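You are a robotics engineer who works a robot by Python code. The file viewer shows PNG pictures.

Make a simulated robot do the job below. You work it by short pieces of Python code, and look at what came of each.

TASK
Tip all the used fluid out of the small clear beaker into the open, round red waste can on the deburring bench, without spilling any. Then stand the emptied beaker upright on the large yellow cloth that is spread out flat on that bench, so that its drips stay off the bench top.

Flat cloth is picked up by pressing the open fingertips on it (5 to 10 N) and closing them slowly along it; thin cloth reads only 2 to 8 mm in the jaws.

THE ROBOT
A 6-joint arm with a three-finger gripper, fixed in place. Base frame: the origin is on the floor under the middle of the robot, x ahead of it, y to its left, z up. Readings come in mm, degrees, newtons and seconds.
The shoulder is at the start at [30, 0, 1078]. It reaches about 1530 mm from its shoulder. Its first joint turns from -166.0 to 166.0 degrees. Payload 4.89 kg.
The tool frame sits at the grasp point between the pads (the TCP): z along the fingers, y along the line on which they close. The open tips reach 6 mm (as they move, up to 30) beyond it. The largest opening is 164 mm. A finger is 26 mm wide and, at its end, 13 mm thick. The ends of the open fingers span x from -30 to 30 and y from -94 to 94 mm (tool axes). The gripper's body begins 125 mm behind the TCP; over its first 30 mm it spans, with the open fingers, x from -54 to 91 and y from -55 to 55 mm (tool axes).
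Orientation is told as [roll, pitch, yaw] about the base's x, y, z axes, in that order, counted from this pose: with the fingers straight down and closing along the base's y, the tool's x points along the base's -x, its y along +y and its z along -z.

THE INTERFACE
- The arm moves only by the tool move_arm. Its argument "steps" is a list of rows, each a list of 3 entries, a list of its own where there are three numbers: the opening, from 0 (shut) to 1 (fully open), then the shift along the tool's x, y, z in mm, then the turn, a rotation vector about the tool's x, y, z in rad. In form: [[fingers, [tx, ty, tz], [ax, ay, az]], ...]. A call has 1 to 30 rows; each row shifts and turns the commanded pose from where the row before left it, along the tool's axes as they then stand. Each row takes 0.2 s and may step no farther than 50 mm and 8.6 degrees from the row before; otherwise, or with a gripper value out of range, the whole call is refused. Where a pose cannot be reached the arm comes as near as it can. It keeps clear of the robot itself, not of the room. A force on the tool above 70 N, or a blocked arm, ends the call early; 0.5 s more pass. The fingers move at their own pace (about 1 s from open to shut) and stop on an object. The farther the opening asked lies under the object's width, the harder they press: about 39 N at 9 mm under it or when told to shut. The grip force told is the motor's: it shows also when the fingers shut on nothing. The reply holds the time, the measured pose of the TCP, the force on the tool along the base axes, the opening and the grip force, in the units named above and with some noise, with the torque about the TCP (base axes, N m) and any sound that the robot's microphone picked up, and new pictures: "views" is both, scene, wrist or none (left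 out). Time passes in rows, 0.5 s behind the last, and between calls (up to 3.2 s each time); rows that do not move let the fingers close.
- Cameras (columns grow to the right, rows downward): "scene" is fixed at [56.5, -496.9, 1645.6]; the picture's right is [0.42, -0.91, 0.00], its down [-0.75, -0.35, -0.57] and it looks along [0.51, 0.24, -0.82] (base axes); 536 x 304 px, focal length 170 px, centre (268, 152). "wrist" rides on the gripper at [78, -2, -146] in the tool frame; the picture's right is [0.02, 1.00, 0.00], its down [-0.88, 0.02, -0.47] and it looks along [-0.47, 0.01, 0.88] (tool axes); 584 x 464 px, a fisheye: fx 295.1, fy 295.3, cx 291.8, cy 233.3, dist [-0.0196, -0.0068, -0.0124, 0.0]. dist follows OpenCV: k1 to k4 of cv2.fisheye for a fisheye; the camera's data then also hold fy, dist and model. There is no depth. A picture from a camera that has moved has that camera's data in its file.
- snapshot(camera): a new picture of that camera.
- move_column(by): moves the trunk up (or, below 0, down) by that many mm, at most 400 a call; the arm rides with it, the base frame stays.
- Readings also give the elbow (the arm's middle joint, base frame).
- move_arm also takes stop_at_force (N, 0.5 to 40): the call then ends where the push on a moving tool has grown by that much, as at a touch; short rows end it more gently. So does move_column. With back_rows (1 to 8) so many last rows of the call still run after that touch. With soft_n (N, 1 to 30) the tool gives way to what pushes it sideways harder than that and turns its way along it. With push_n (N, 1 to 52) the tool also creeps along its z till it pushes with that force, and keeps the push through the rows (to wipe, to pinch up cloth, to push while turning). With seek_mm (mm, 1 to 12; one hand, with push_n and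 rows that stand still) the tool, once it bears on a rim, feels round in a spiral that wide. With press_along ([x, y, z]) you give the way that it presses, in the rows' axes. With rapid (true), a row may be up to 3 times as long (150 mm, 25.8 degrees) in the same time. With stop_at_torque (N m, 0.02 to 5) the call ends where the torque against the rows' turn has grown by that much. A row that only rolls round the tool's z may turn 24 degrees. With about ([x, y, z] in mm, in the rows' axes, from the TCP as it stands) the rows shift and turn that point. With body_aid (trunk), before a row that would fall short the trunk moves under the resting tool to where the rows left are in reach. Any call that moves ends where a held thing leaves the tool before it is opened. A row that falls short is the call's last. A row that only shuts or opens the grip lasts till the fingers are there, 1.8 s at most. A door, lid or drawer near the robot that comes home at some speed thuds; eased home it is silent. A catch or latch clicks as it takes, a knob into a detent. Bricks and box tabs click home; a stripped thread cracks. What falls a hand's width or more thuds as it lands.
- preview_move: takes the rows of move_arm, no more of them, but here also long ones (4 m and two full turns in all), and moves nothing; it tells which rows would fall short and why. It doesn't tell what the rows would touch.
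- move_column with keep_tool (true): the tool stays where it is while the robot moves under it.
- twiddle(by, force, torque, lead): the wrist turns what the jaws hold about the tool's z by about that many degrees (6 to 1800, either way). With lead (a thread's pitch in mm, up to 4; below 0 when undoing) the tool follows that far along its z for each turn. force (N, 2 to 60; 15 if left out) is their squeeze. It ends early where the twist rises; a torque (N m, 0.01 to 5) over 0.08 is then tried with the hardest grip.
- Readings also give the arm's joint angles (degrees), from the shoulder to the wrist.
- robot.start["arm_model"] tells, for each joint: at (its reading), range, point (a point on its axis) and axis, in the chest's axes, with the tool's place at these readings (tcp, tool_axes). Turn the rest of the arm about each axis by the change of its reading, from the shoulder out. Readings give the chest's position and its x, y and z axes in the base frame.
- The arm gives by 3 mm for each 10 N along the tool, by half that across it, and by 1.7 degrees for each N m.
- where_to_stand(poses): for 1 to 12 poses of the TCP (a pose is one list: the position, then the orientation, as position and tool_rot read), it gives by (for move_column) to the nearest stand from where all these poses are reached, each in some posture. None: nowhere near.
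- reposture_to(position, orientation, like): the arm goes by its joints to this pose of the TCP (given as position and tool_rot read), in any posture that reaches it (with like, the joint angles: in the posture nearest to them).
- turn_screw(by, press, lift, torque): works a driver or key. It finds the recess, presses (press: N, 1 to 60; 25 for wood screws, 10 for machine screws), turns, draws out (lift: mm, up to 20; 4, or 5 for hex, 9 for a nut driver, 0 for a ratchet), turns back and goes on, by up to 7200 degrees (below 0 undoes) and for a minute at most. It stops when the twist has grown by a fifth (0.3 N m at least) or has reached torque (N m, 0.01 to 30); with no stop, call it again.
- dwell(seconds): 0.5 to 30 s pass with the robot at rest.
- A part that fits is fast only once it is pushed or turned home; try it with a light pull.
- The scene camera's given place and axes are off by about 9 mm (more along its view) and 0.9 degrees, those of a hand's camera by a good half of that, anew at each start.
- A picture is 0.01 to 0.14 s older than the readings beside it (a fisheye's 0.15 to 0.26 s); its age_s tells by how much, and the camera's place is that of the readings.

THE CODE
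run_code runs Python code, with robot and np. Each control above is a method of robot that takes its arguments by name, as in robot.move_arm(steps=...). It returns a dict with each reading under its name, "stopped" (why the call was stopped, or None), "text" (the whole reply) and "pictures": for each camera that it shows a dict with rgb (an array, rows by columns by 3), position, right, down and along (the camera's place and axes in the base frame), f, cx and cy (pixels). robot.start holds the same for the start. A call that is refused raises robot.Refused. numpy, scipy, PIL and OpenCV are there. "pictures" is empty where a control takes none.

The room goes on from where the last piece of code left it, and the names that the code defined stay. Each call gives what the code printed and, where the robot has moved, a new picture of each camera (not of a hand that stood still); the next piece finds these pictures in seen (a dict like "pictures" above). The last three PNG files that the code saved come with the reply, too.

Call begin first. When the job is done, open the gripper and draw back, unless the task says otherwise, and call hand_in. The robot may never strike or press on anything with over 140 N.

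Request:
begin()

```text
The code runs in /workdir/runs/start0.
t: 0.0
position: [535.3, 36.4, 1344.2]
tool_rot: [0.0, 0.1, 0.1]
contact_force: [-0.2, -0.2, -0.8]
moment: [-0.02, 0.01, 0.03]
gripper_width: 163.6
finger_force: 0.1
joint angles: [-4.1, -13.7, 0.0, 91.4, 0.0, 90.0, 4.1]
elbow: [-110.7, -8.0, 1651.6]
trunk travel left (down, up): [-125.0, 265.0]
chest position: [-0.9, -0.9, 1078.3]
chest axes: [[1.0, 0.0, 0.0], [0.0, 1.0, 0.0], [0.0, 0.0, 1.0]]
at 0 s; pictures: scene, wrist
```

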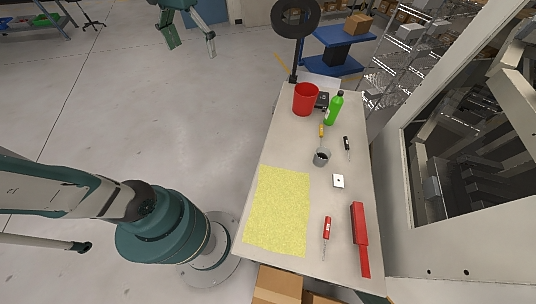

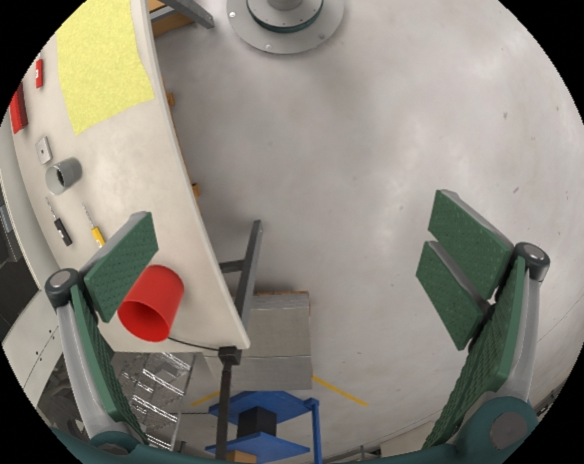

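```python
from PIL import Image
import cv2
print(robot.start.keys())
for k,v in robot.start.items():
    if k!='pictures': print(k, v)
for n,p in robot.start['pictures'].items():
    print(n,{k:v for k,v in p.items() if k!='rgb'})
s=robot.start['pictures']['scene']['rgb']
Image.fromarray(s).crop((220,50,420,304)).resize((1000,1270),Image.BICUBIC).save('a.png')
s=robot.start['pictures']['wrist']['rgb']
Image.fromarray(s).crop((0,0,300,400)).resize((900,1200),Image.BICUBIC).save('b.png')
```

```text
dict_keys(['stopped', 'text', 't', 'position', 'tool_rot', 'contact_force', 'moment', 'gripper_width', 'finger_force', 'joint angles', 'elbow', 'trunk travel left (down, up)', 'chest position', 'chest axes', 'pictures', 'arm_model'])
stopped None
text t: 0.0
position: [535.3, 36.4, 1344.2]
tool_rot: [0.0, 0.1, 0.1]
contact_force: [-0.2, -0.2, -0.8]
moment: [-0.02, 0.01, 0.03]
gripper_width: 163.6
finger_force: 0.1
joint angles: [-4.1, -13.7, 0.0, 91.4, 0.0, 90.0, 4.1]
elbow: [-110.7, -8.0, 1651.6]
trunk travel left (down, up): [-125.0, 265.0]
chest position: [-0.9, -0.9, 1078.3]
chest axes: [[1.0, 0.0, 0.0], [0.0, 1.0, 0.0], [0.0, 0.0, 1.0]]
t 0.0
position [535.3, 36.4, 1344.2]
tool_rot [0.0, 0.1, 0.1]
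contact_force [-0.2, -0.2, -0.8]
moment [-0.02, 0.01, 0.03]
gripper_width 163.6
finger_force 0.1
joint angles [-4.1, -13.7, 0.0, 91.4, 0.0, 90.0, 4.1]
elbow [-110.7, -8.0, 1651.6]
trunk travel left (down, up) [-125.0, 265.0]
chest position [-0.9, -0.9, 1078.3]
chest axes [[1.0, 0.0, 0.0], [0.0, 1.0, 0.0], [0.0, 0.0, 1.0]]
arm_model {'at': [-4.11, -13.66, 0.0, 91.38, 0.0, 89.99, 4.11], 'range': [[-164.0, 164.0], [-52.0, 84.0], [0.0, 0.0], [28.0, 167.0], [-164.0, 164.0], [-115.0, 115.0], [-172.0, 172.0]], 'point': [[30.0, 0.0, -178.0], [30.0, 0.0, 0.0], [-11.9, -3.0, 172.8], [-109.6, -10.0, 576.0], [436.0, 29.2, 562.9], [535.7, 36.3, 562.9], [535.7, 36.3, 497.9]], 'axis': [[0.0, 0.0, -1.0], [0.0, 0.0, 0.0], [0.0, 0.0, 0.0], [0.0, 0.0, 0.0], [0.9974, 0.0716, 0.0], [-0.0716, 0.9974, 0.0], [0.0001, 0.0, -1.0]], 'slides': [False, False, False, False, False, False, False], 'tcp': [535.8, 36.3, 265.9], 'tool_axes': [[-1.0, 0.0, -0.0001], [0.0, 1.0, 0.0], [0.0001, 0.0, -1.0]]}
scene {'position': array([  56.5, -496.9, 1645.6]), 'right': array([ 0.4224, -0.9064,  0.    ]), 'down': array([-0.747 , -0.3481, -0.5664]), 'along': array([ 0.5134,  0.2393, -0.8241]), 'f': 169.5, 'cx': 268.0, 'cy': 152.0, 'age_s': 0.098}
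wrist {'position': array([ 457.6,   33.2, 1491.1]), 'right': array([-0.0207,  0.9998, -0.0021]), 'down': array([0.8813, 0.0192, 0.4722]), 'along': array([ 0.4721,  0.0079, -0.8815]), 'f': 295.1, 'cx': 291.8, 'cy': 233.3, 'fy': 295.3, 'dist': array([-0.0196, -0.0068, -0.0124,  0.    ]), 'model': 'fisheye', 'age_s': 0.206}
at 0 s; pictures: a.png, b.png
```

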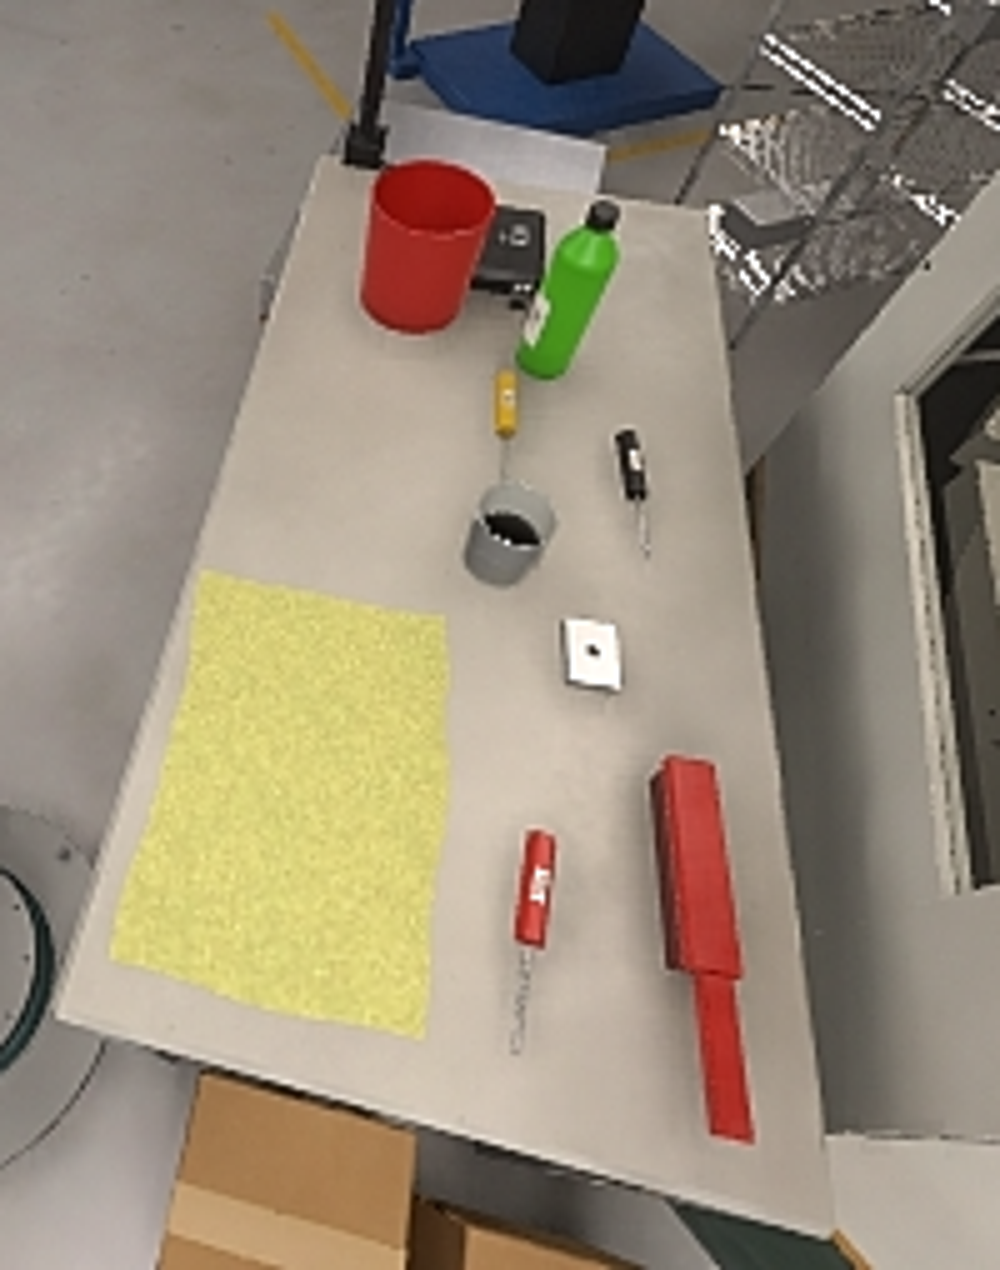

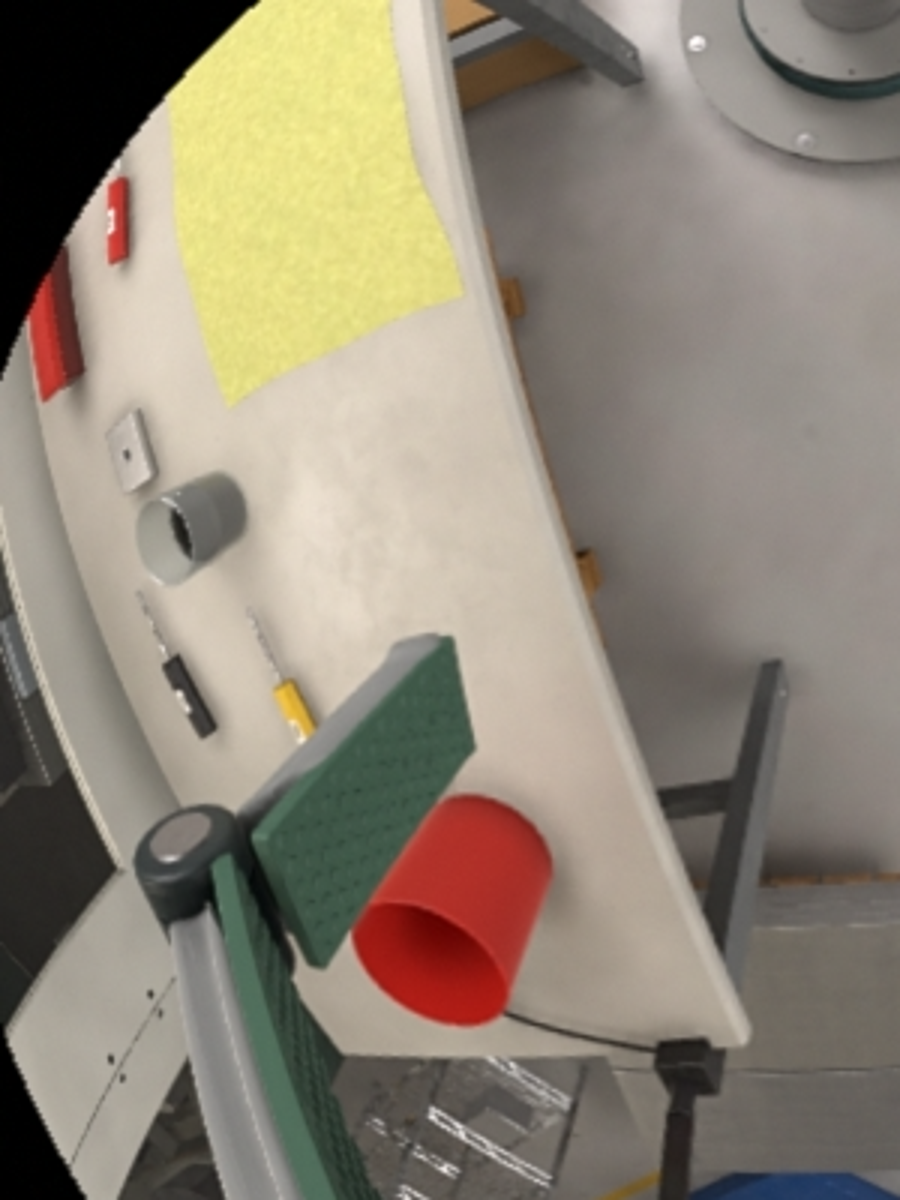

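```python
from scipy.spatial.transform import Rotation as Rot
def ray(p,u,v):
    if p.get('model')=='fisheye':
        xd=(u-p['cx'])/p['f']; yd=(v-p['cy'])/p['fy']
        td=np.hypot(xd,yd); th=td; k=p['dist']
        for _ in range(20):
            th=td/(1+k[0]*th**2+k[1]*th**4+k[2]*th**6+k[3]*th**8)
        s=np.sin(th)/max(td,1e-9)
        c=np.array([xd*s,yd*s,np.cos(th)])
    else:
        c=np.array([(u-p['cx'])/p['f'],(v-p['cy'])/p['f'],1])
    d=c[0]*np.array(p['right'])+c[1]*np.array(p['down'])+c[2]*np.array(p['along'])
    return np.array(p['position'],float),d/np.linalg.norm(d)
def proj(p,X):
    X=np.atleast_2d(X)-np.array(p['position'])
    x=X@np.array(p['right']);y=X@np.array(p['down']);z=X@np.array(p['along'])
    if p.get('model')=='fisheye':
        r=np.hypot(x,y); th=np.arctan2(r,z);k=p['dist']
        td=th*(1+k[0]*th**2+k[1]*th**4+k[2]*th**6+k[3]*th**8)
        return np.c_[p['cx']+p['f']*td*x/np.maximum(r,1e-9),p['cy']+p['fy']*td*y/np.maximum(r,1e-9)]
    return np.c_[p['cx']+p['f']*x/z,p['cy']+p['f']*y/z]
def tri(rays):
    A=np.zeros((3,3));b=np.zeros(3)
    for o,d in rays:
        M=np.eye(3)-np.outer(d,d);A+=M;b+=M@o
    X=np.linalg.solve(A,b)
    return X,[round(float(np.linalg.norm(np.cross(X-o,d))),1) for o,d in rays]
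def onz(p,u,v,z):
    o,d=ray(p,u,v);return o+d*(z-o[2])/d[2]
S0=robot.start['pictures']['scene'];W0=robot.start['pictures']['wrist']
def sa(x,y): return (220+x/5-0.5,50+y/5-0.5)
def wb(x,y): return (x/3-0.5,y/3-0.5)
pairs={'cloth c1':((200,571),(464,296)),'cloth c2':((446,617),(229,407)),'plate hole':((593,651),(126,455)),'beaker rim':((517,513),(166,540)),'can rim':((434,198),(430,963)),'bench corner':((320,157),(748,1040)),'blackhandle end':((626,432),(208,735)),'red handle':((540,833),(117,262))}
for k,(a,b) in pairs.items():
    print(k,tri([ray(S0,*sa(*a)),ray(W0,*wb(*b))]))
```

```text
cloth c1 (array([ 455.54366889, -265.97772341,  873.49071716]), [5.2, 5.2])
cloth c2 (array([ 511.94988687, -517.04812524,  873.86245835]), [4.0, 4.0])
plate hole (array([ 529.73352069, -658.61807831,  890.25492087]), [6.3, 6.3])
beaker rim (array([ 601.7469042 , -543.7504382 ,  959.50688896]), [3.8, 3.8])
can rim (array([ 961.85972227, -330.62613488, 1022.03532343]), [3.1, 3.1])
bench corner (array([1214.69129975,  -92.95706349,  862.87098265]), [1.9, 1.9])
blackhandle end (array([ 827.50591331, -634.80703587,  888.04102448]), [6.1, 6.1])
red handle (array([ 338.21219038, -653.4565286 ,  890.65160576]), [6.4, 6.4])
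at 0 s; pictures: none, as the robot has not moved
```

```python
R0=np.diag([-1.,1,-1])
def R_of(rpy): return Rot.from_euler('xyz',rpy,degrees=True).as_matrix()@R0
def rpy_of(R): return Rot.from_matrix(R@R0).as_euler('xyz',degrees=True)
st={'p':np.array(robot.start['position']),'R':R_of(robot.start['tool_rot']),'g':1.0,'r':robot.start}
def upd(r):
    st['r']=r; st['p']=np.array(r['position']); st['R']=R_of(r['tool_rot'])
def brief(r):
    print({k:r.get(k) for k in ['t','position','tool_rot','contact_force','moment','gripper_width','finger_force','joint angles','stopped']})
def rows_from(poses,g,p=None,R=None):
    p=st['p'] if p is None else p; R=st['R'] if R is None else R
    rows=[]
    for q,Q in poses:
        rows.append([g,(R.T@(q-p)).tolist(),Rot.from_matrix(R.T@Q).as_rotvec().tolist()]); p,R=q,Q
    return rows
def interp(p0,Ra,p1,Rb,dl=35,da=6,smooth=True):
    rv=Rot.from_matrix(Ra.T@Rb).as_rotvec()
    k=1.5 if smooth else 1
    n=int(max(1,np.ceil(k*np.linalg.norm(p1-p0)/dl),np.ceil(k*np.degrees(np.linalg.norm(rv))/da)))
    s=np.arange(1,n+1)/n
    if smooth: s=3*s**2-2*s**3
    return [(p0+(p1-p0)*t,Ra@Rot.from_rotvec(rv*t).as_matrix()) for t in s]
def run_rows(rows,**kw):
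    for i in range(0,len(rows),30):
        r=robot.move_arm(steps=rows[i:i+30],**kw); upd(r)
        if r['stopped']: print('STOP',r['text']); break
    return r
def go(p,R=None,g=None,dl=45,da=7,**kw):
    R=st['R'] if R is None else R
    if g is not None: st['g']=g
    rows=rows_from(interp(st['p'],st['R'],np.array(p,float),R,dl,da),st['g'])
    r=run_rows(rows,**kw); brief(r); return r
def prev(poses):
    r=robot.preview_move(steps=rows_from([(np.array(a,float),b) for a,b in poses],st['g'])); print(r['text']); return r
def snap(c): return robot.snapshot(camera=c)['pictures'][c]
def show(p,name,box=None,k=2):
    im=Image.fromarray(p['rgb'])
    if box: im=im.crop(box)
    im.resize((int(im.width*k),int(im.height*k)),Image.BICUBIC).save(name)
prev([((560,-400,1300),R_of([0,0,0]))])
r=go((560,-400,1300),R_of([0,0,0]))
W1=snap('wrist');show(W1,'a.png')
```

```text
every row is in reach
{'t': 3.4, 'position': [560.4, -400.2, 1297.9], 'tool_rot': [0.2, -0.1, 0.1], 'contact_force': [0.2, -0.5, -0.2], 'moment': [0.0, 0.0, 0.0], 'gripper_width': 163.6, 'finger_force': 0.0, 'joint angles': [37.1, 2.2, 0.0, 97.8, 0.2, 90.2, -37.1], 'stopped': None}
at 3 s; pictures: scene, wrist, a.png
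```

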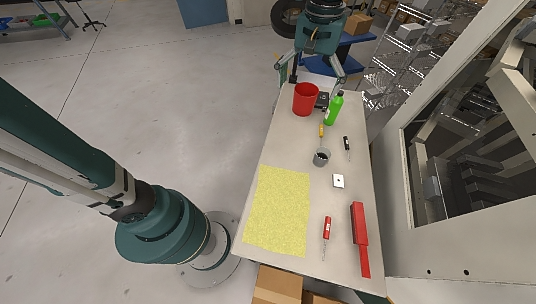

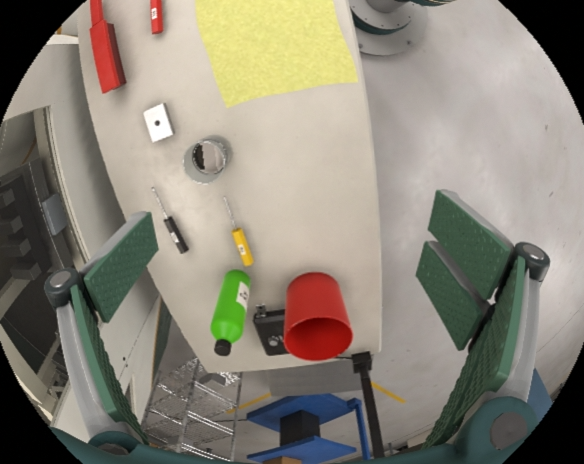

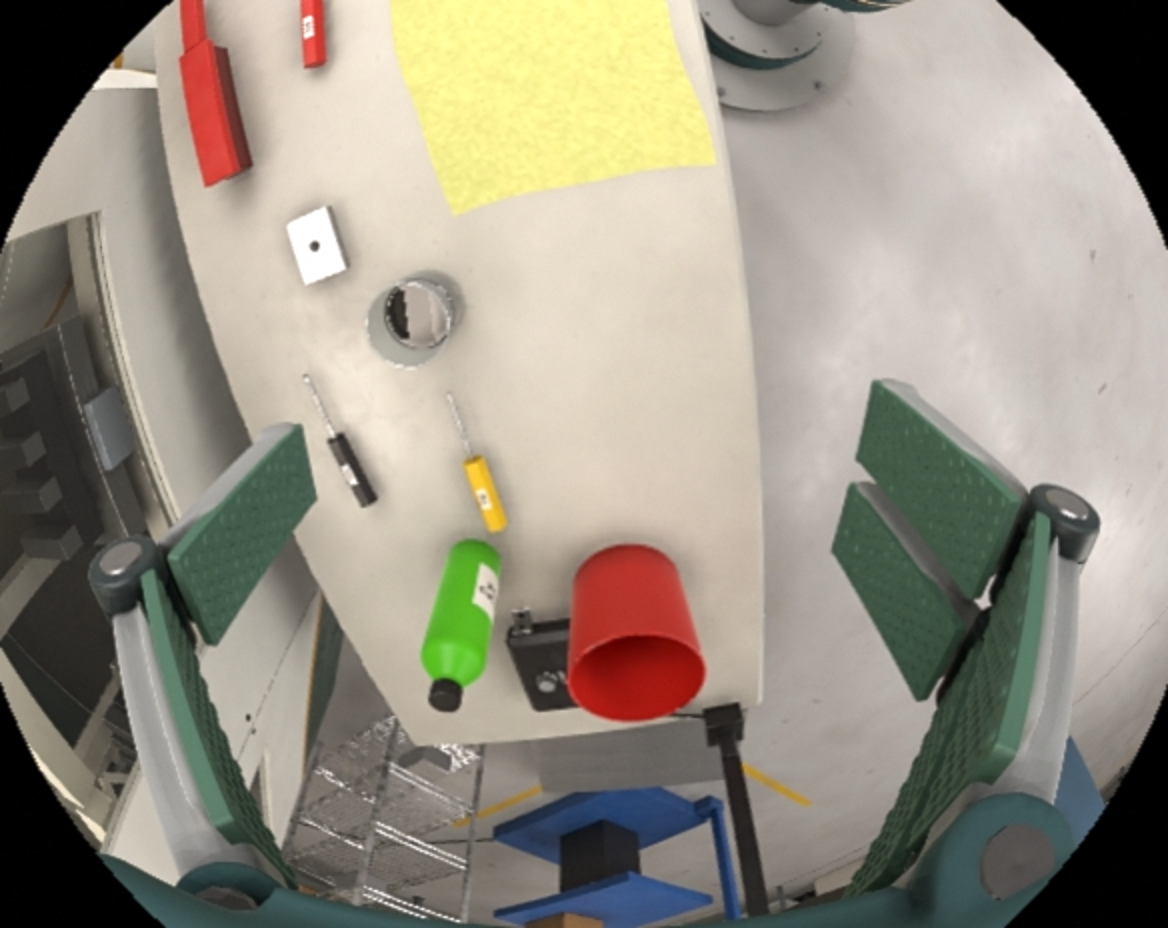

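```python
r=go((660,-530,1120),R_of([0,0,0]))
robot.dwell(seconds=0.5)
W2=snap('wrist');show(W2,'a.png')
r=go((440,-500,1030),R_of([0,0,0]))
robot.dwell(seconds=0.5)
W3=snap('wrist');show(W3,'b.png')
```

```text
{'t': 5.6, 'position': [658.5, -531.0, 1122.2], 'tool_rot': [0.1, 0.0, 0.1], 'contact_force': [0.4, -0.2, -0.4], 'moment': [-0.01, 0.03, -0.03], 'gripper_width': 163.6, 'finger_force': 0.0, 'joint angles': [40.2, 21.7, 0.0, 112.5, 0.0, 90.2, -40.2], 'stopped': None}
{'t': 8.2, 'position': [441.6, -500.4, 1028.0], 'tool_rot': [-0.5, -0.2, -0.5], 'contact_force': [-0.5, 0.6, -0.1], 'moment': [0.0, -0.02, 0.01], 'gripper_width': 163.6, 'finger_force': 0.0, 'joint angles': [50.6, 10.9, 0.0, 127.6, -0.1, 89.6, -50.1], 'stopped': None}
at 9 s; pictures: scene, wrist, a.png, b.png
```

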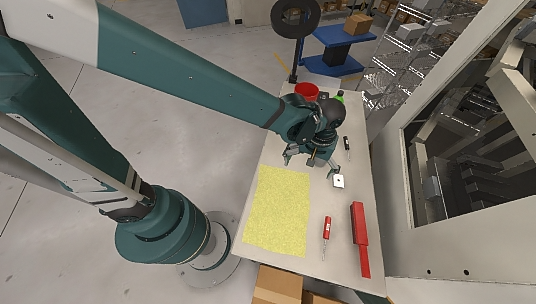

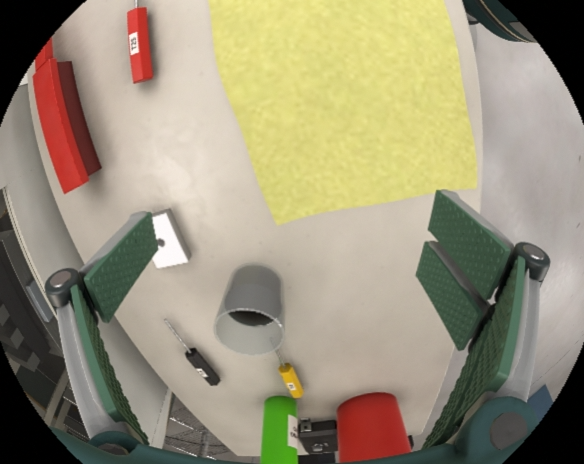

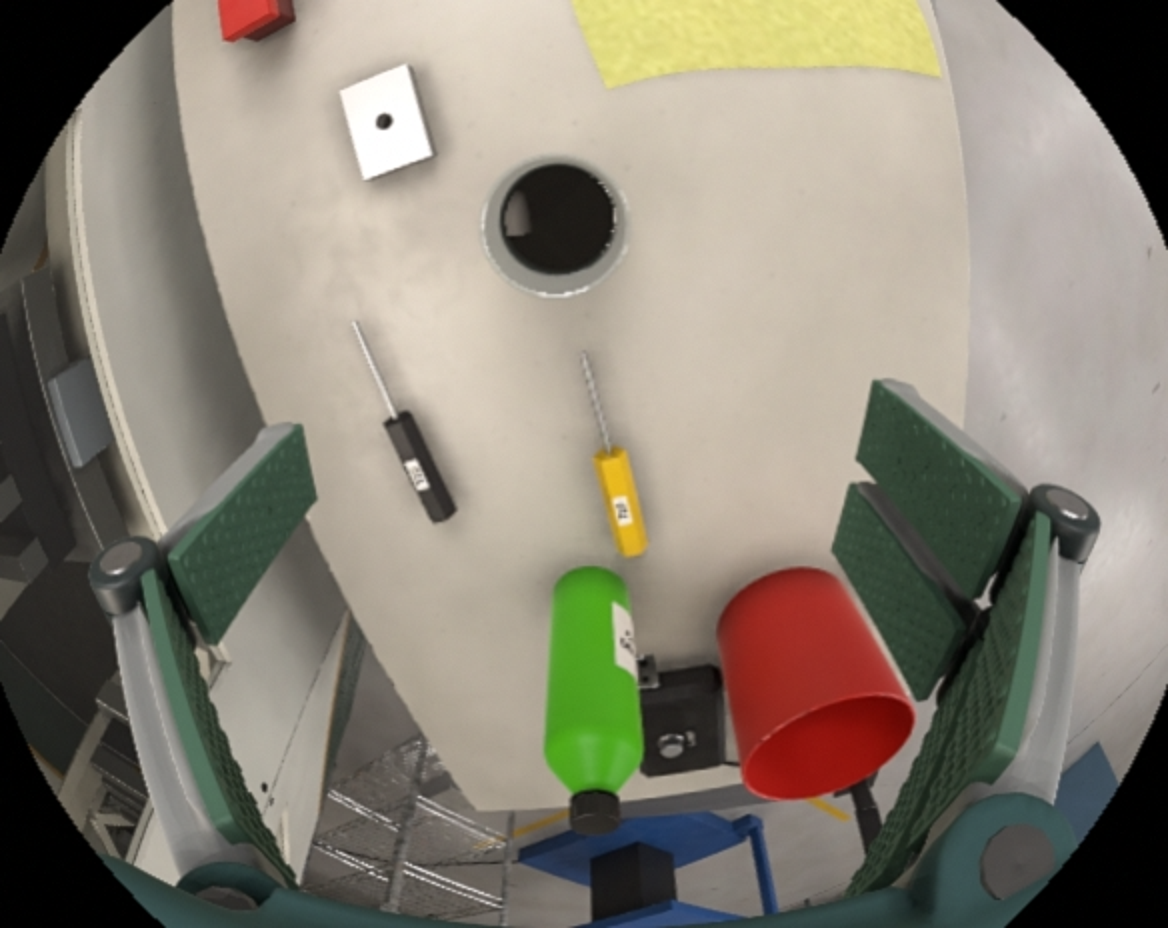

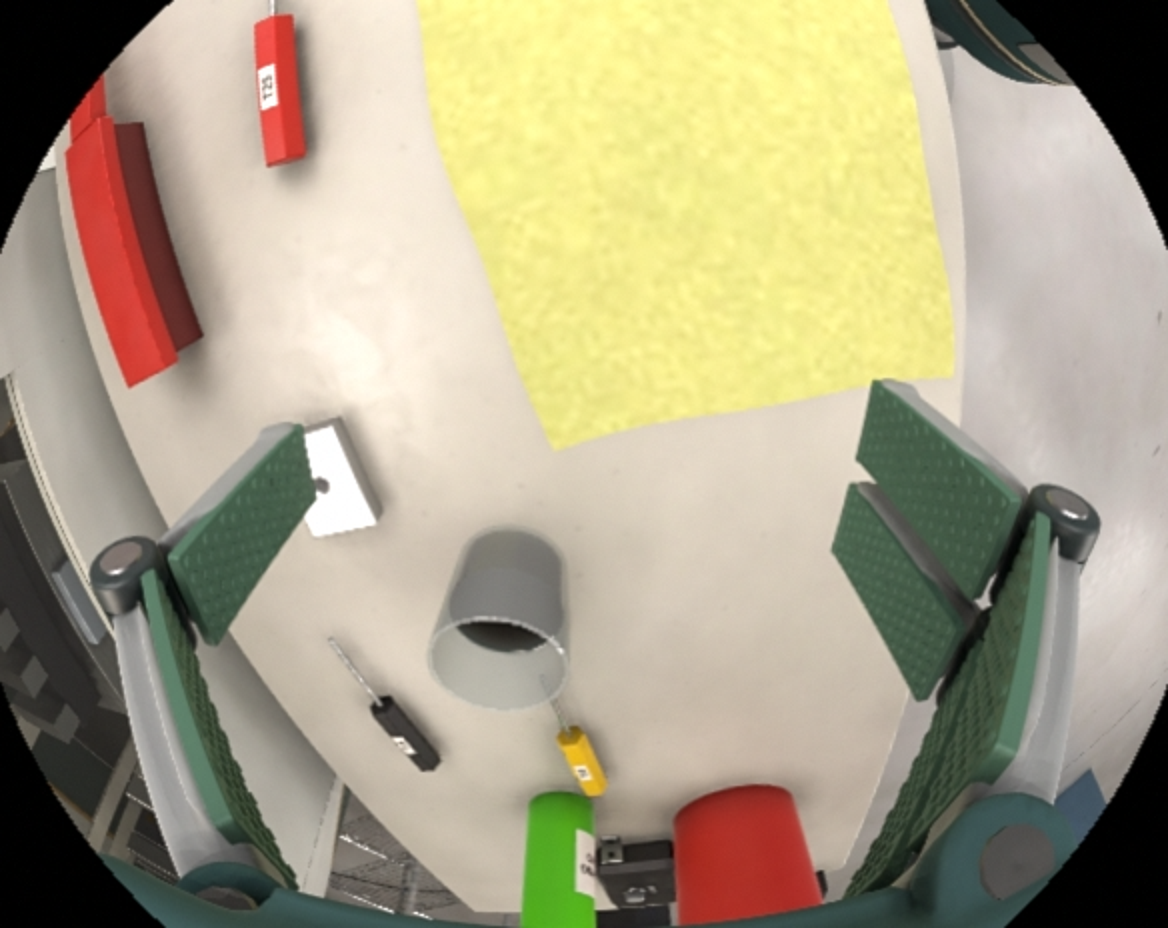

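```python
from scipy.optimize import least_squares
def h2(x,y): return (x/2-0.25,y/2-0.25)
def circ(c,r,n=360):
    a=np.linspace(0,2*np.pi,n,endpoint=False);return np.array(c)+r*np.c_[np.cos(a),np.sin(a),0*a]
def fitc(obs,x0):
    def res(x):
        out=[]
        for p,pts in obs:
            for u,v in pts:
                X=onz(p,u,v,x[2]); out.append(np.hypot(X[0]-x[0],X[1]-x[1])-x[3])
        return out
    s=least_squares(res,x0);return s.x.round(1),np.round(np.std(s.fun),2)
H=lambda L:[h2(*a) for a in L]
rim=fitc([(W2,H([(481,226),(556,155),(630,226),(556,297),(503,277),(608,277)])),(W3,H([(429,657),(497,617),(570,668),(505,710),(450,692)])),(W1,H([(367,325),(408,368),(455,320),(411,280)]))],[600,-544,960,37])
print('rim',rim)
fl=fitc([(W2,H([(500,218),(557,163),(617,218),(558,275)])),(W3,H([(458,628),(510,653),(549,642),(480,646)]))],[600,-544,920,33]);print('fluid',fl)
can=fitc([(W2,H([(741,768),(785,799),(914,718),(880,696),(800,711),(870,770)])),(W1,H([(568,680),(636,635),(705,670),(636,720)])),(W0,[wb(*a) for a in [(354,935),(400,903),(508,995),(465,1024)]])],[960,-330,1020,65]);print('can',can)
for k,L in {'cloth c2':[(W1,454,215),(W2,607,89),(W3,555,451)],'cloth c1':[(W1,716,163),(W2,941,77),(W3,954,375)],'hole':[(W1,314,245),(W2,384,121),(W3,321,485)],'cap':[(W1,446,696),(W2,595,817)],'yellowtip':[(W1,448,394),(W2,583,352),(W3,542,676)]}.items():
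    print(k,tri([ray(p,*h2(a,b)) for p,a,b in L]))
def overlay(p,curves,name,box=None,k=3):
    im=cv2.resize(p['rgb'],None,fx=k,fy=k,interpolation=cv2.INTER_CUBIC).copy()
    for c in curves:
        for u,v in proj(p,c): cv2.circle(im,(int((u+.5)*k),int((v+.5)*k)),1,(0,0,255),-1)
    im=Image.fromarray(im)
    if box: im=im.crop([int(b*k) for b in box])
    im.save(name)
b=rim[0]
overlay(W3,[circ(b[:3],b[3],40),circ([b[0],b[1],872],b[3]-3,40)],'a.png',(190,240,320,370),7)
overlay(W2,[circ(b[:3],b[3],40),circ(can[0][:3],can[0][3],40)],'b.png',(200,50,480,420),3)
for q in [(112,960),(425,1038),(200,571),(446,617)]: print(onz(S0,*sa(*q),873))
```

```text
rim (array([ 608.3, -547.9,  954. ,   39.6]), np.float64(1.8))
fluid (array([ 607.6, -547. ,  909.8,   34.9]), np.float64(0.47))
can (array([ 965. , -332.4, 1026.6,   72.8]), np.float64(2.32))
cloth c2 (array([ 518.13237518, -520.80882672,  871.02931998]), [5.0, 1.7, 4.0])
cloth c1 (array([ 459.5035518 , -272.67258033,  871.39259272]), [3.5, 2.4, 3.8])
hole (array([ 536.66204311, -666.1827153 ,  883.15186924]), [5.4, 2.3, 3.2])
cap (array([ 911.0893427 , -519.71877007, 1098.94995849]), [1.5, 1.5])
yellowtip (array([ 700.91981589, -532.58922039,  880.56126767]), [5.9, 1.8, 4.3])
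[  93.59303013 -362.72038214  873.        ]
[ 149.30340724 -609.78637917  873.        ]
[ 450.90602035 -263.53885382  873.        ]
[ 508.2665066  -515.27859745  873.        ]
at 9 s; pictures: a.png, b.png
```

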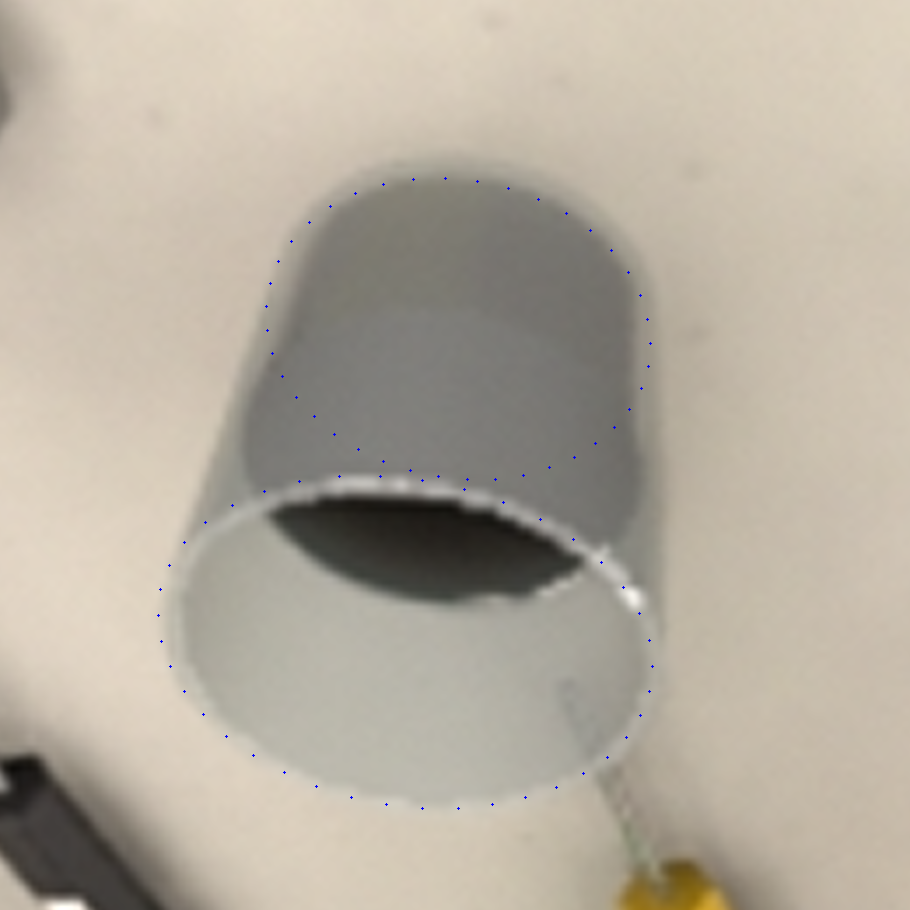

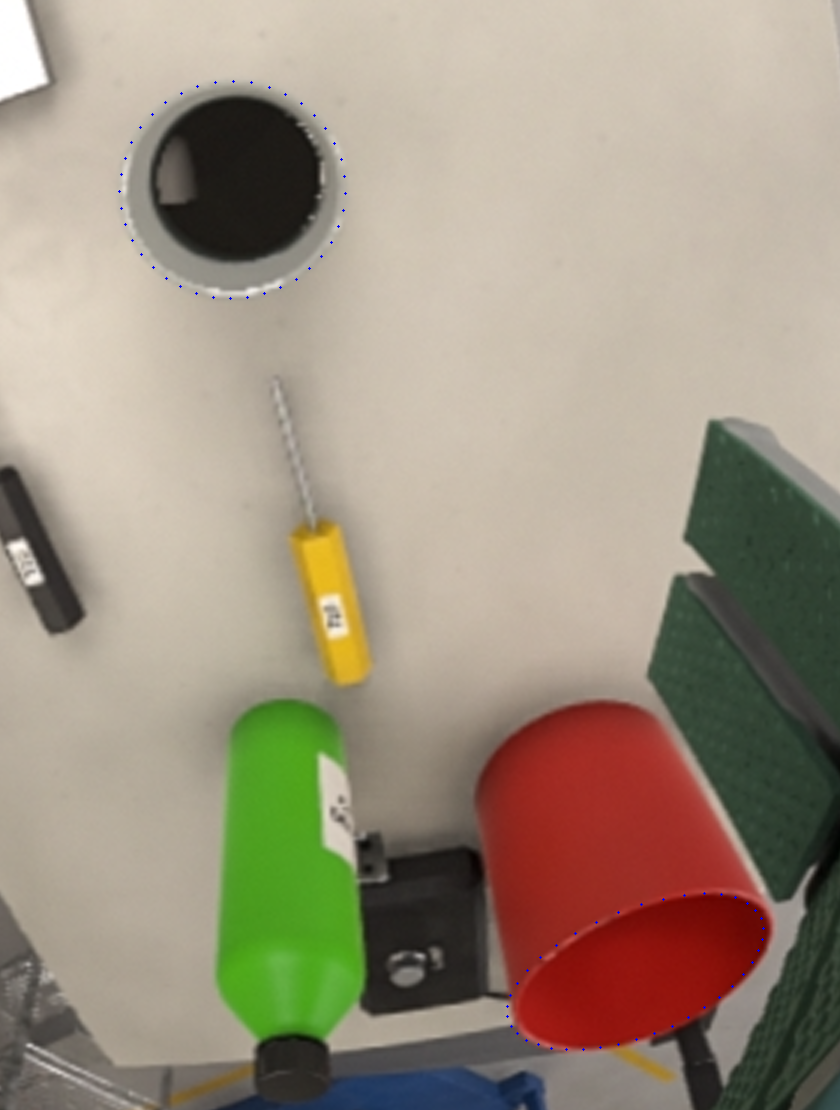

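```python
def Rz(a): return Rot.from_euler('z',a,degrees=True).as_matrix()
def Rside(h,al):
    h=np.radians(h);al=np.radians(al)
    z=np.array([np.cos(h)*np.cos(al),np.sin(h)*np.cos(al),-np.sin(al)])
    x=np.array([np.cos(h)*np.sin(al),np.sin(h)*np.sin(al),np.cos(al)])
    return np.c_[x,np.cross(z,x),z]
def ik(p,R,zs=1078.3,flip=True):
    w=np.array(p)-297*R[:,2]; az=np.degrees(np.arctan2(w[1],w[0]-30))
    r=np.hypot(w[0]-30,w[1])-100; z=w[2]-zs; d=np.hypot(r,z);L1,L2=592.8,547.2
    c=np.degrees(np.arctan2(r,z))
    j2=c-np.degrees(np.arccos((L1**2+d*d-L2**2)/(2*L1*d))); j4=c+np.degrees(np.arccos((L2**2+d*d-L1**2)/(2*L2*d)))
    M=Rz(-az)@R; t=M[:,2]
    j6=np.degrees(np.arccos(t[0])); j5=np.degrees(np.arctan2(t[1],-t[2]))
    if flip: j6=-j6; j5=(j5+360)%360-180
    N=(Rot.from_euler('XY',[j5,j6-90],degrees=True).as_matrix()@R0).T@M
    j7=np.degrees(np.arctan2(N[1,0],N[0,0]))
    return np.round([-az,j2,0,j4,j5,j6,j7],1)
print(ik(st['p'],st['R'],flip=False),st['r']['joint angles'])
AL=20
def tiltR(h,th): 
    hv=np.array([np.cos(np.radians(h)),np.sin(np.radians(h)),0]); return Rot.from_rotvec(-np.radians(th)*hv).as_matrix()
for zs in (1078,960):
    print('zs',zs)
    for h in(-75,-90):
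        print('pick',h,ik((608,-548,917),Rside(h,AL),zs))
        print('pre',h,ik(np.array((608,-548,917))-120*Rside(h,AL)[:,2],Rside(h,AL),zs))
    for h in(-90,-105,-120): print('place',h,ik((320,-435,917),Rside(h,AL),zs))
    for h in(-70,-90):
        for th in (0,45,90,130): print('pour',h,th,ik((900,-332,1090),tiltR(h,th)@Rside(h,AL),zs))
print(robot.where_to_stand(poses=[[608,-548,917,*rpy_of(Rside(-90,AL))],[320,-435,917,*rpy_of(Rside(-110,AL))],[900,-332,1090,*rpy_of(tiltR(-80,120)@Rside(-80,AL))]])['text'])
for v in (78,37,16,0):
    o,d=ray(S0,{78:293,37:301,16:296,0:296}[v],v); t=(1190-o[0])/d[0]; print(v,o+t*d)
```

```text
[ 50.5  11.    0.  127.8  -0.2  89.5 -50. ] [50.6, 10.9, 0.0, 127.6, -0.1, 89.6, -50.1]
zs 1078
pick -75 [ 28.8  36.9   0.  167.2 116.8 -49.4  71.8]
pre -75 [ 19.6  29.4   0.  167.9 113.8 -57.8  76.7]
pick -90 [ 24.9  38.8   0.  162.3 111.9 -66.6  81. ]
pre -90 [ 15.1  32.7   0.  161.  110.7 -75.8  84.7]
place -90 [ 28.3  37.2   0.  193.6 112.5 -63.6  79.6]
place -105 [ 24.5  34.9   0.  184.3 110.3 -81.   86.7]
place -120 [ 24.2  34.8   0.  176.6 110.1 -95.4  92. ]
pour -70 0 [  5.1  30.5   0.  136.5 111.9 -66.5  80.9]
pour -70 45 [  3.1  37.2   0.  135.3 104.1 -81.6  41.1]
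pour -70 90 [  2.3  44.1   0.  139.1  90.  -87.7   0. ]
pour -70 130 [  2.9  47.8   0.  145.6  77.2 -82.8 -36.6]
pour -90 0 [  3.5  37.2   0.  131.  110.  -86.7  88.8]
pour -90 45 [   3.2   44.4    0.   128.4  104.3 -100.9   46. ]
pour -90 90 [   3.1   51.1    0.   131.2   90.  -106.9    0. ]
pour -90 130 [   3.2   53.9    0.   137.4   77.  -102.1  -41. ]
zs 960
pick -75 [ 28.8  22.8   0.  153.1 116.8 -49.4  71.8]
pre -75 [ 19.6  13.4   0.  150.7 113.8 -57.8  76.7]
pick -90 [ 24.9  26.3   0.  149.8 111.9 -66.6  81. ]
pre -90 [ 15.1  19.7   0.  146.9 110.7 -75.8  84.7]
place -90 [ 28.3   8.3   0.  164.8 112.5 -63.6  79.6]
place -105 [ 24.5  12.5   0.  161.9 110.3 -81.   86.7]
place -120 [ 24.2  16.7   0.  158.5 110.1 -95.4  92. ]
pour -70 0 [  5.1  22.8   0.  125.1 111.9 -66.5  80.9]
pour -70 45 [  3.1  29.8   0.  124.9 104.1 -81.6  41.1]
pour -70 90 [  2.3  36.1   0.  129.6  90.  -87.7   0. ]
pour -70 130 [  2.9  38.9   0.  136.5  77.2 -82.8 -36.6]
pour -90 0 [  3.5  30.5   0.  120.7 110.  -86.7  88.8]
pour -90 45 [   3.2   38.     0.   119.   104.3 -100.9   46. ]
pour -90 90 [   3.1   44.1    0.   122.7   90.  -106.9    0. ]
pour -90 130 [   3.2   46.     0.   129.4   77.  -102.1  -41. ]
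by: -100.0
78 [1190.         -173.14174568  920.59455234]
37 [1190.         -189.47219618 1193.39649093]
16 [1190.         -143.32539494 1291.28571509]
0 [1190.         -133.49822157 1359.58847876]
at 9 s; pictures: scene, wrist
```

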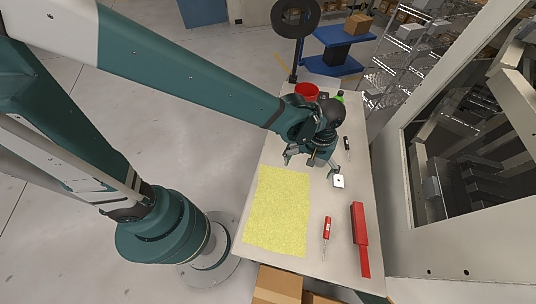

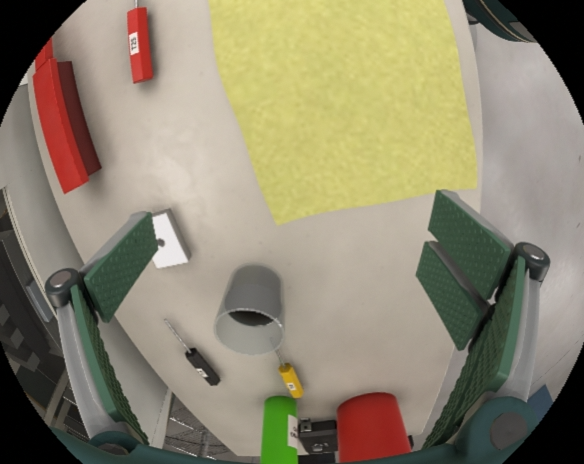

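```python
go((445,-480,1150))
go((600,0,1250),R_of([0,0,0]))
r=robot.move_column(by=-115);upd(r);print(r['text'])
zs=r['chest position'][2]
Rg=Rside(-85,AL)
p=np.array([600,-230,1200.])
like=ik(p,Rg,zs);print(like)
try:
    r=robot.reposture_to(position=p.tolist(),orientation=rpy_of(Rg).tolist(),like=like.tolist());upd(r);print(r['text'])
except robot.Refused as e: print('refused',e)
```

```text
{'t': 10.1, 'position': [444.6, -480.3, 1152.7], 'tool_rot': [-0.4, 0.1, -0.4], 'contact_force': [1.3, -1.0, 0.3], 'moment': [0.0, 0.06, 0.0], 'gripper_width': 163.6, 'finger_force': 0.1, 'joint angles': [49.0, 3.2, 0.0, 113.8, -0.3, 89.8, -48.5], 'stopped': None}
{'t': 14.2, 'position': [598.6, -0.3, 1250.5], 'tool_rot': [-0.2, -0.1, -0.1], 'contact_force': [-0.1, 0.3, 0.5], 'moment': [-0.01, 0.0, -0.02], 'gripper_width': 163.6, 'finger_force': 0.0, 'joint angles': [-0.1, -6.3, 0.0, 102.7, -0.2, 90.0, 0.2], 'stopped': None}
t: 16.1
position: [598.4, -0.6, 1134.7]
tool_rot: [0.1, -0.1, 0.0]
contact_force: [0.3, 0.2, -0.2]
moment: [0.0, 0.03, 0.03]
gripper_width: 163.6
finger_force: 0.2
joint angles: [0.0, -6.3, 0.0, 102.7, 0.0, 90.0, 0.1]
elbow: [-34.9, -0.5, 1552.1]
trunk travel left (down, up): [-10.0, 380.0]
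chest position: [-0.0, -0.5, 963.5]
chest axes: [[1.0, 0.0, 0.0], [0.0, 1.0, 0.0], [0.0, 0.0, 1.0]]
[ -5.   -3.6   0.  117.6 110.  -90.   90. ]
t: 22.8
position: [600.3, -230.3, 1200.3]
tool_rot: [0.0, 69.9, 94.8]
contact_force: [1.0, 0.4, -0.4]
moment: [-0.01, 0.05, -0.04]
gripper_width: 163.6
finger_force: 0.0
joint angles: [-5.0, -3.6, 0.0, 117.5, 110.2, -90.0, 90.1]
elbow: [-6.7, -2.7, 1555.5]
trunk travel left (down, up): [-10.0, 380.0]
chest position: [0.1, -0.5, 963.4]
chest axes: [[1.0, 0.0, -0.0001], [0.0, 1.0, 0.0], [0.0001, 0.0, 1.0]]
at 23 s; pictures: scene, wrist
```

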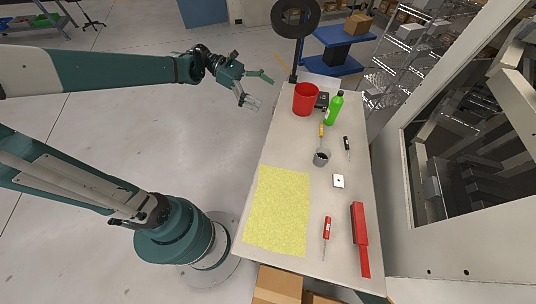

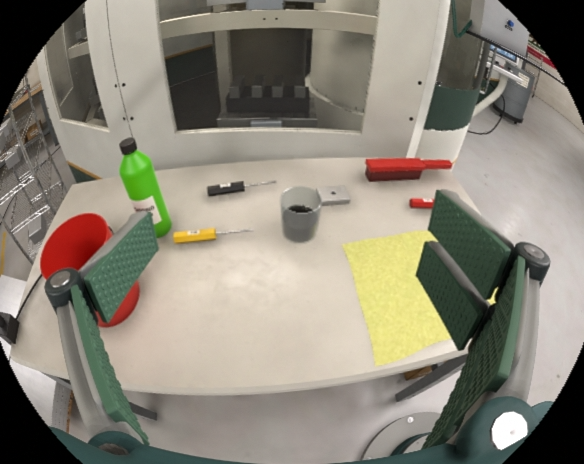

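```python
W4=snap('wrist')
go((900,-230,1200),Rside(-75,AL))
robot.dwell(seconds=0.5)
W5=snap('wrist')
overlay(W5,[circ(can[0][:3],can[0][3],40)],'a.png',None,2)
show(snap('scene'),'b.png',(180,0,400,160),5)
```

```text
{'t': 25.2, 'position': [900.2, -229.0, 1200.3], 'tool_rot': [0.4, 70.1, 105.4], 'contact_force': [0.3, -0.4, 0.1], 'moment': [0.03, -0.02, 0.0], 'gripper_width': 163.6, 'finger_force': 0.0, 'joint angles': [-2.9, 19.4, 0.0, 113.9, 110.3, -78.6, 85.7], 'stopped': None}
at 26 s; pictures: scene, wrist, a.png, b.png
```

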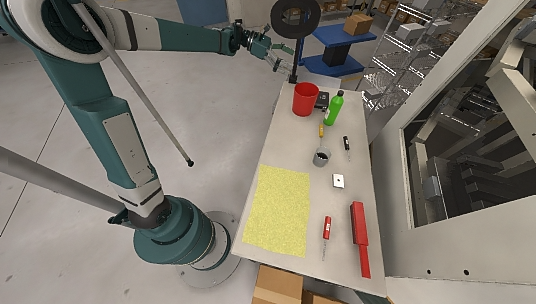

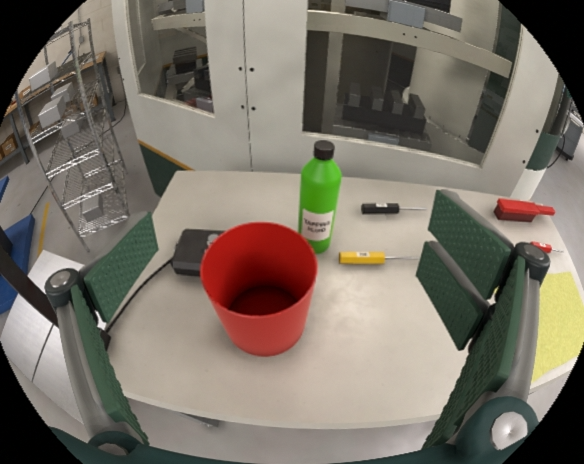

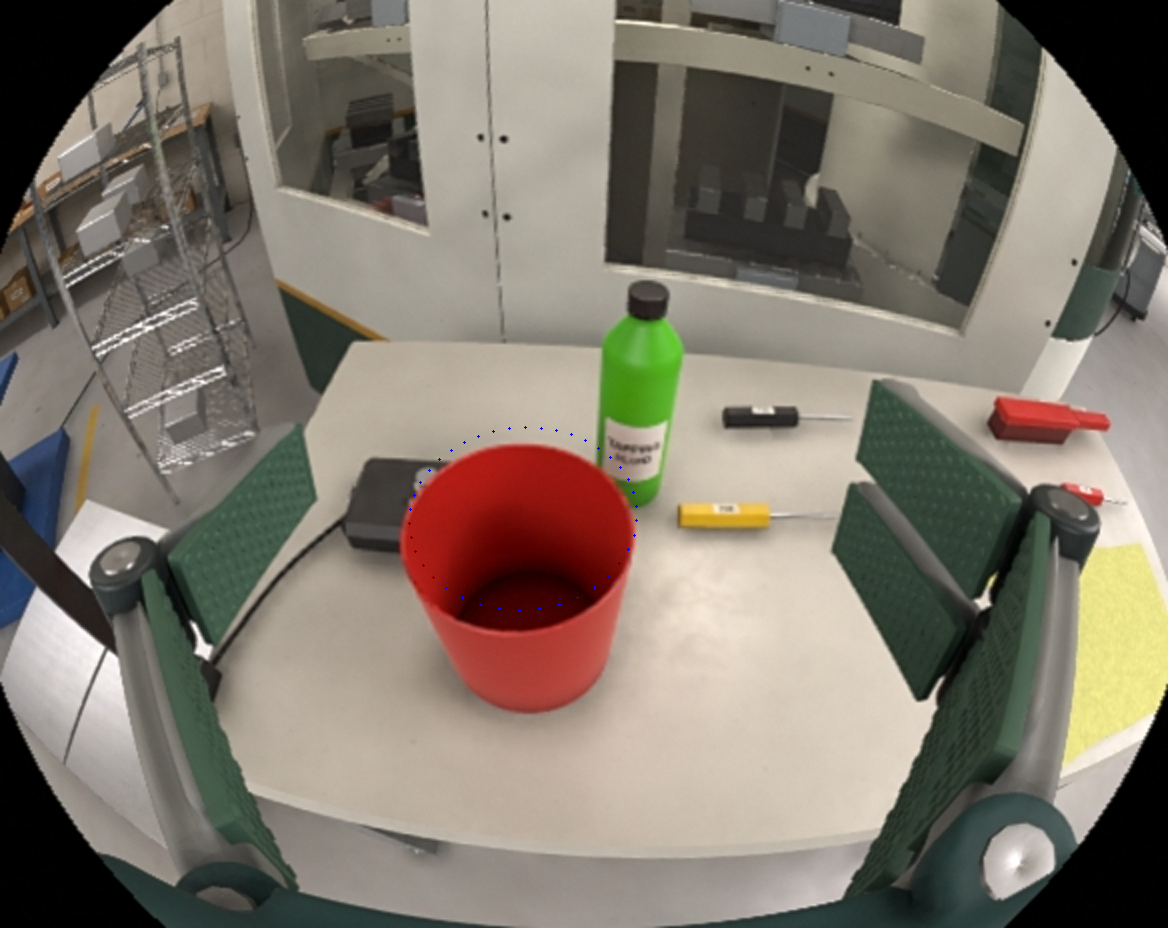

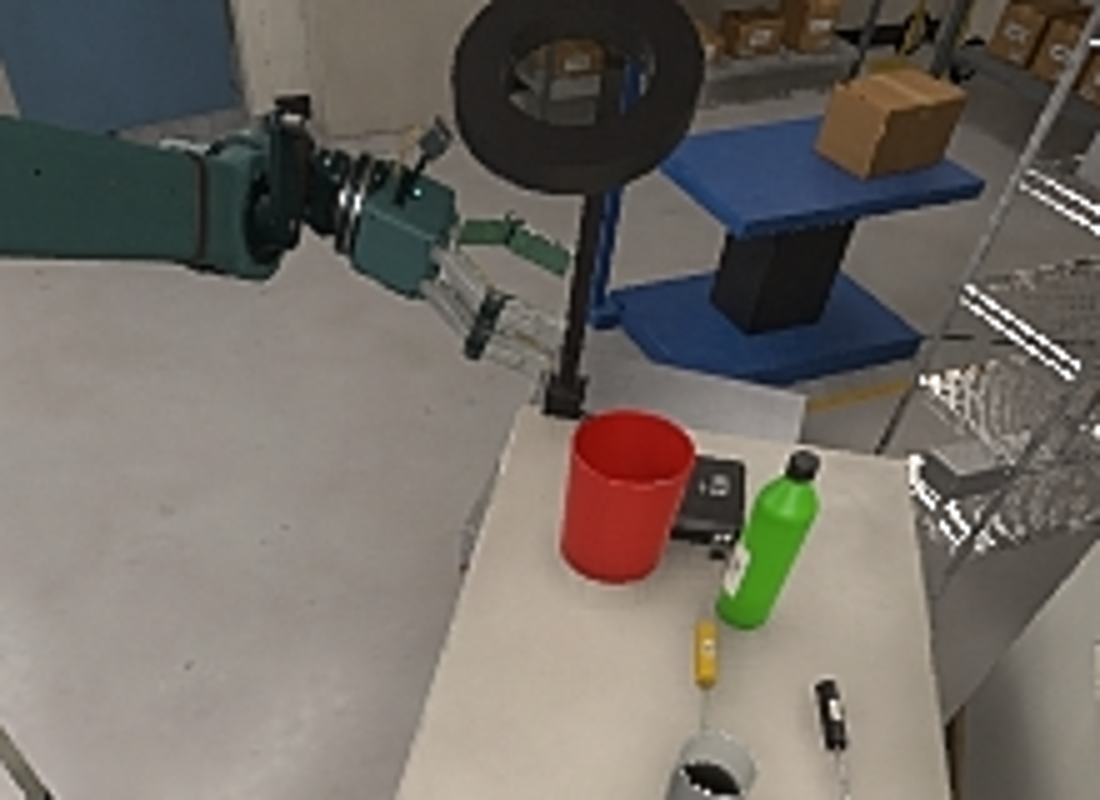

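```python
Rg=Rside(-85,AL)
go((620,-260,1120),Rg)
B=np.array([608,-545,917.])
go(B-170*Rg[:,2]+[0,0,15],Rg)
robot.dwell(seconds=0.5)
W6=snap('wrist')
overlay(W6,[circ(b[:3],b[3],40),circ([b[0],b[1],872],b[3]-3,40)],'a.png',None,2)
show(W4,'b.png')
```

```text
{'t': 28.1, 'position': [620.5, -260.2, 1118.8], 'tool_rot': [-0.5, 70.0, 95.0], 'contact_force': [0.1, 0.1, 0.1], 'moment': [-0.02, 0.01, -0.02], 'gripper_width': 163.6, 'finger_force': 0.2, 'joint angles': [-1.7, 2.9, 0.0, 127.7, 110.1, -86.5, 88.9], 'stopped': None}
{'t': 30.0, 'position': [590.7, -385.7, 991.5], 'tool_rot': [0.3, 70.1, 95.2], 'contact_force': [0.2, 0.9, 1.0], 'moment': [0.05, 0.01, -0.02], 'gripper_width': 163.6, 'finger_force': 0.0, 'joint angles': [11.4, 13.1, 0.0, 144.9, 110.8, -74.8, 84.2], 'stopped': None}
at 30 s; pictures: scene, wrist, a.png, b.png
```

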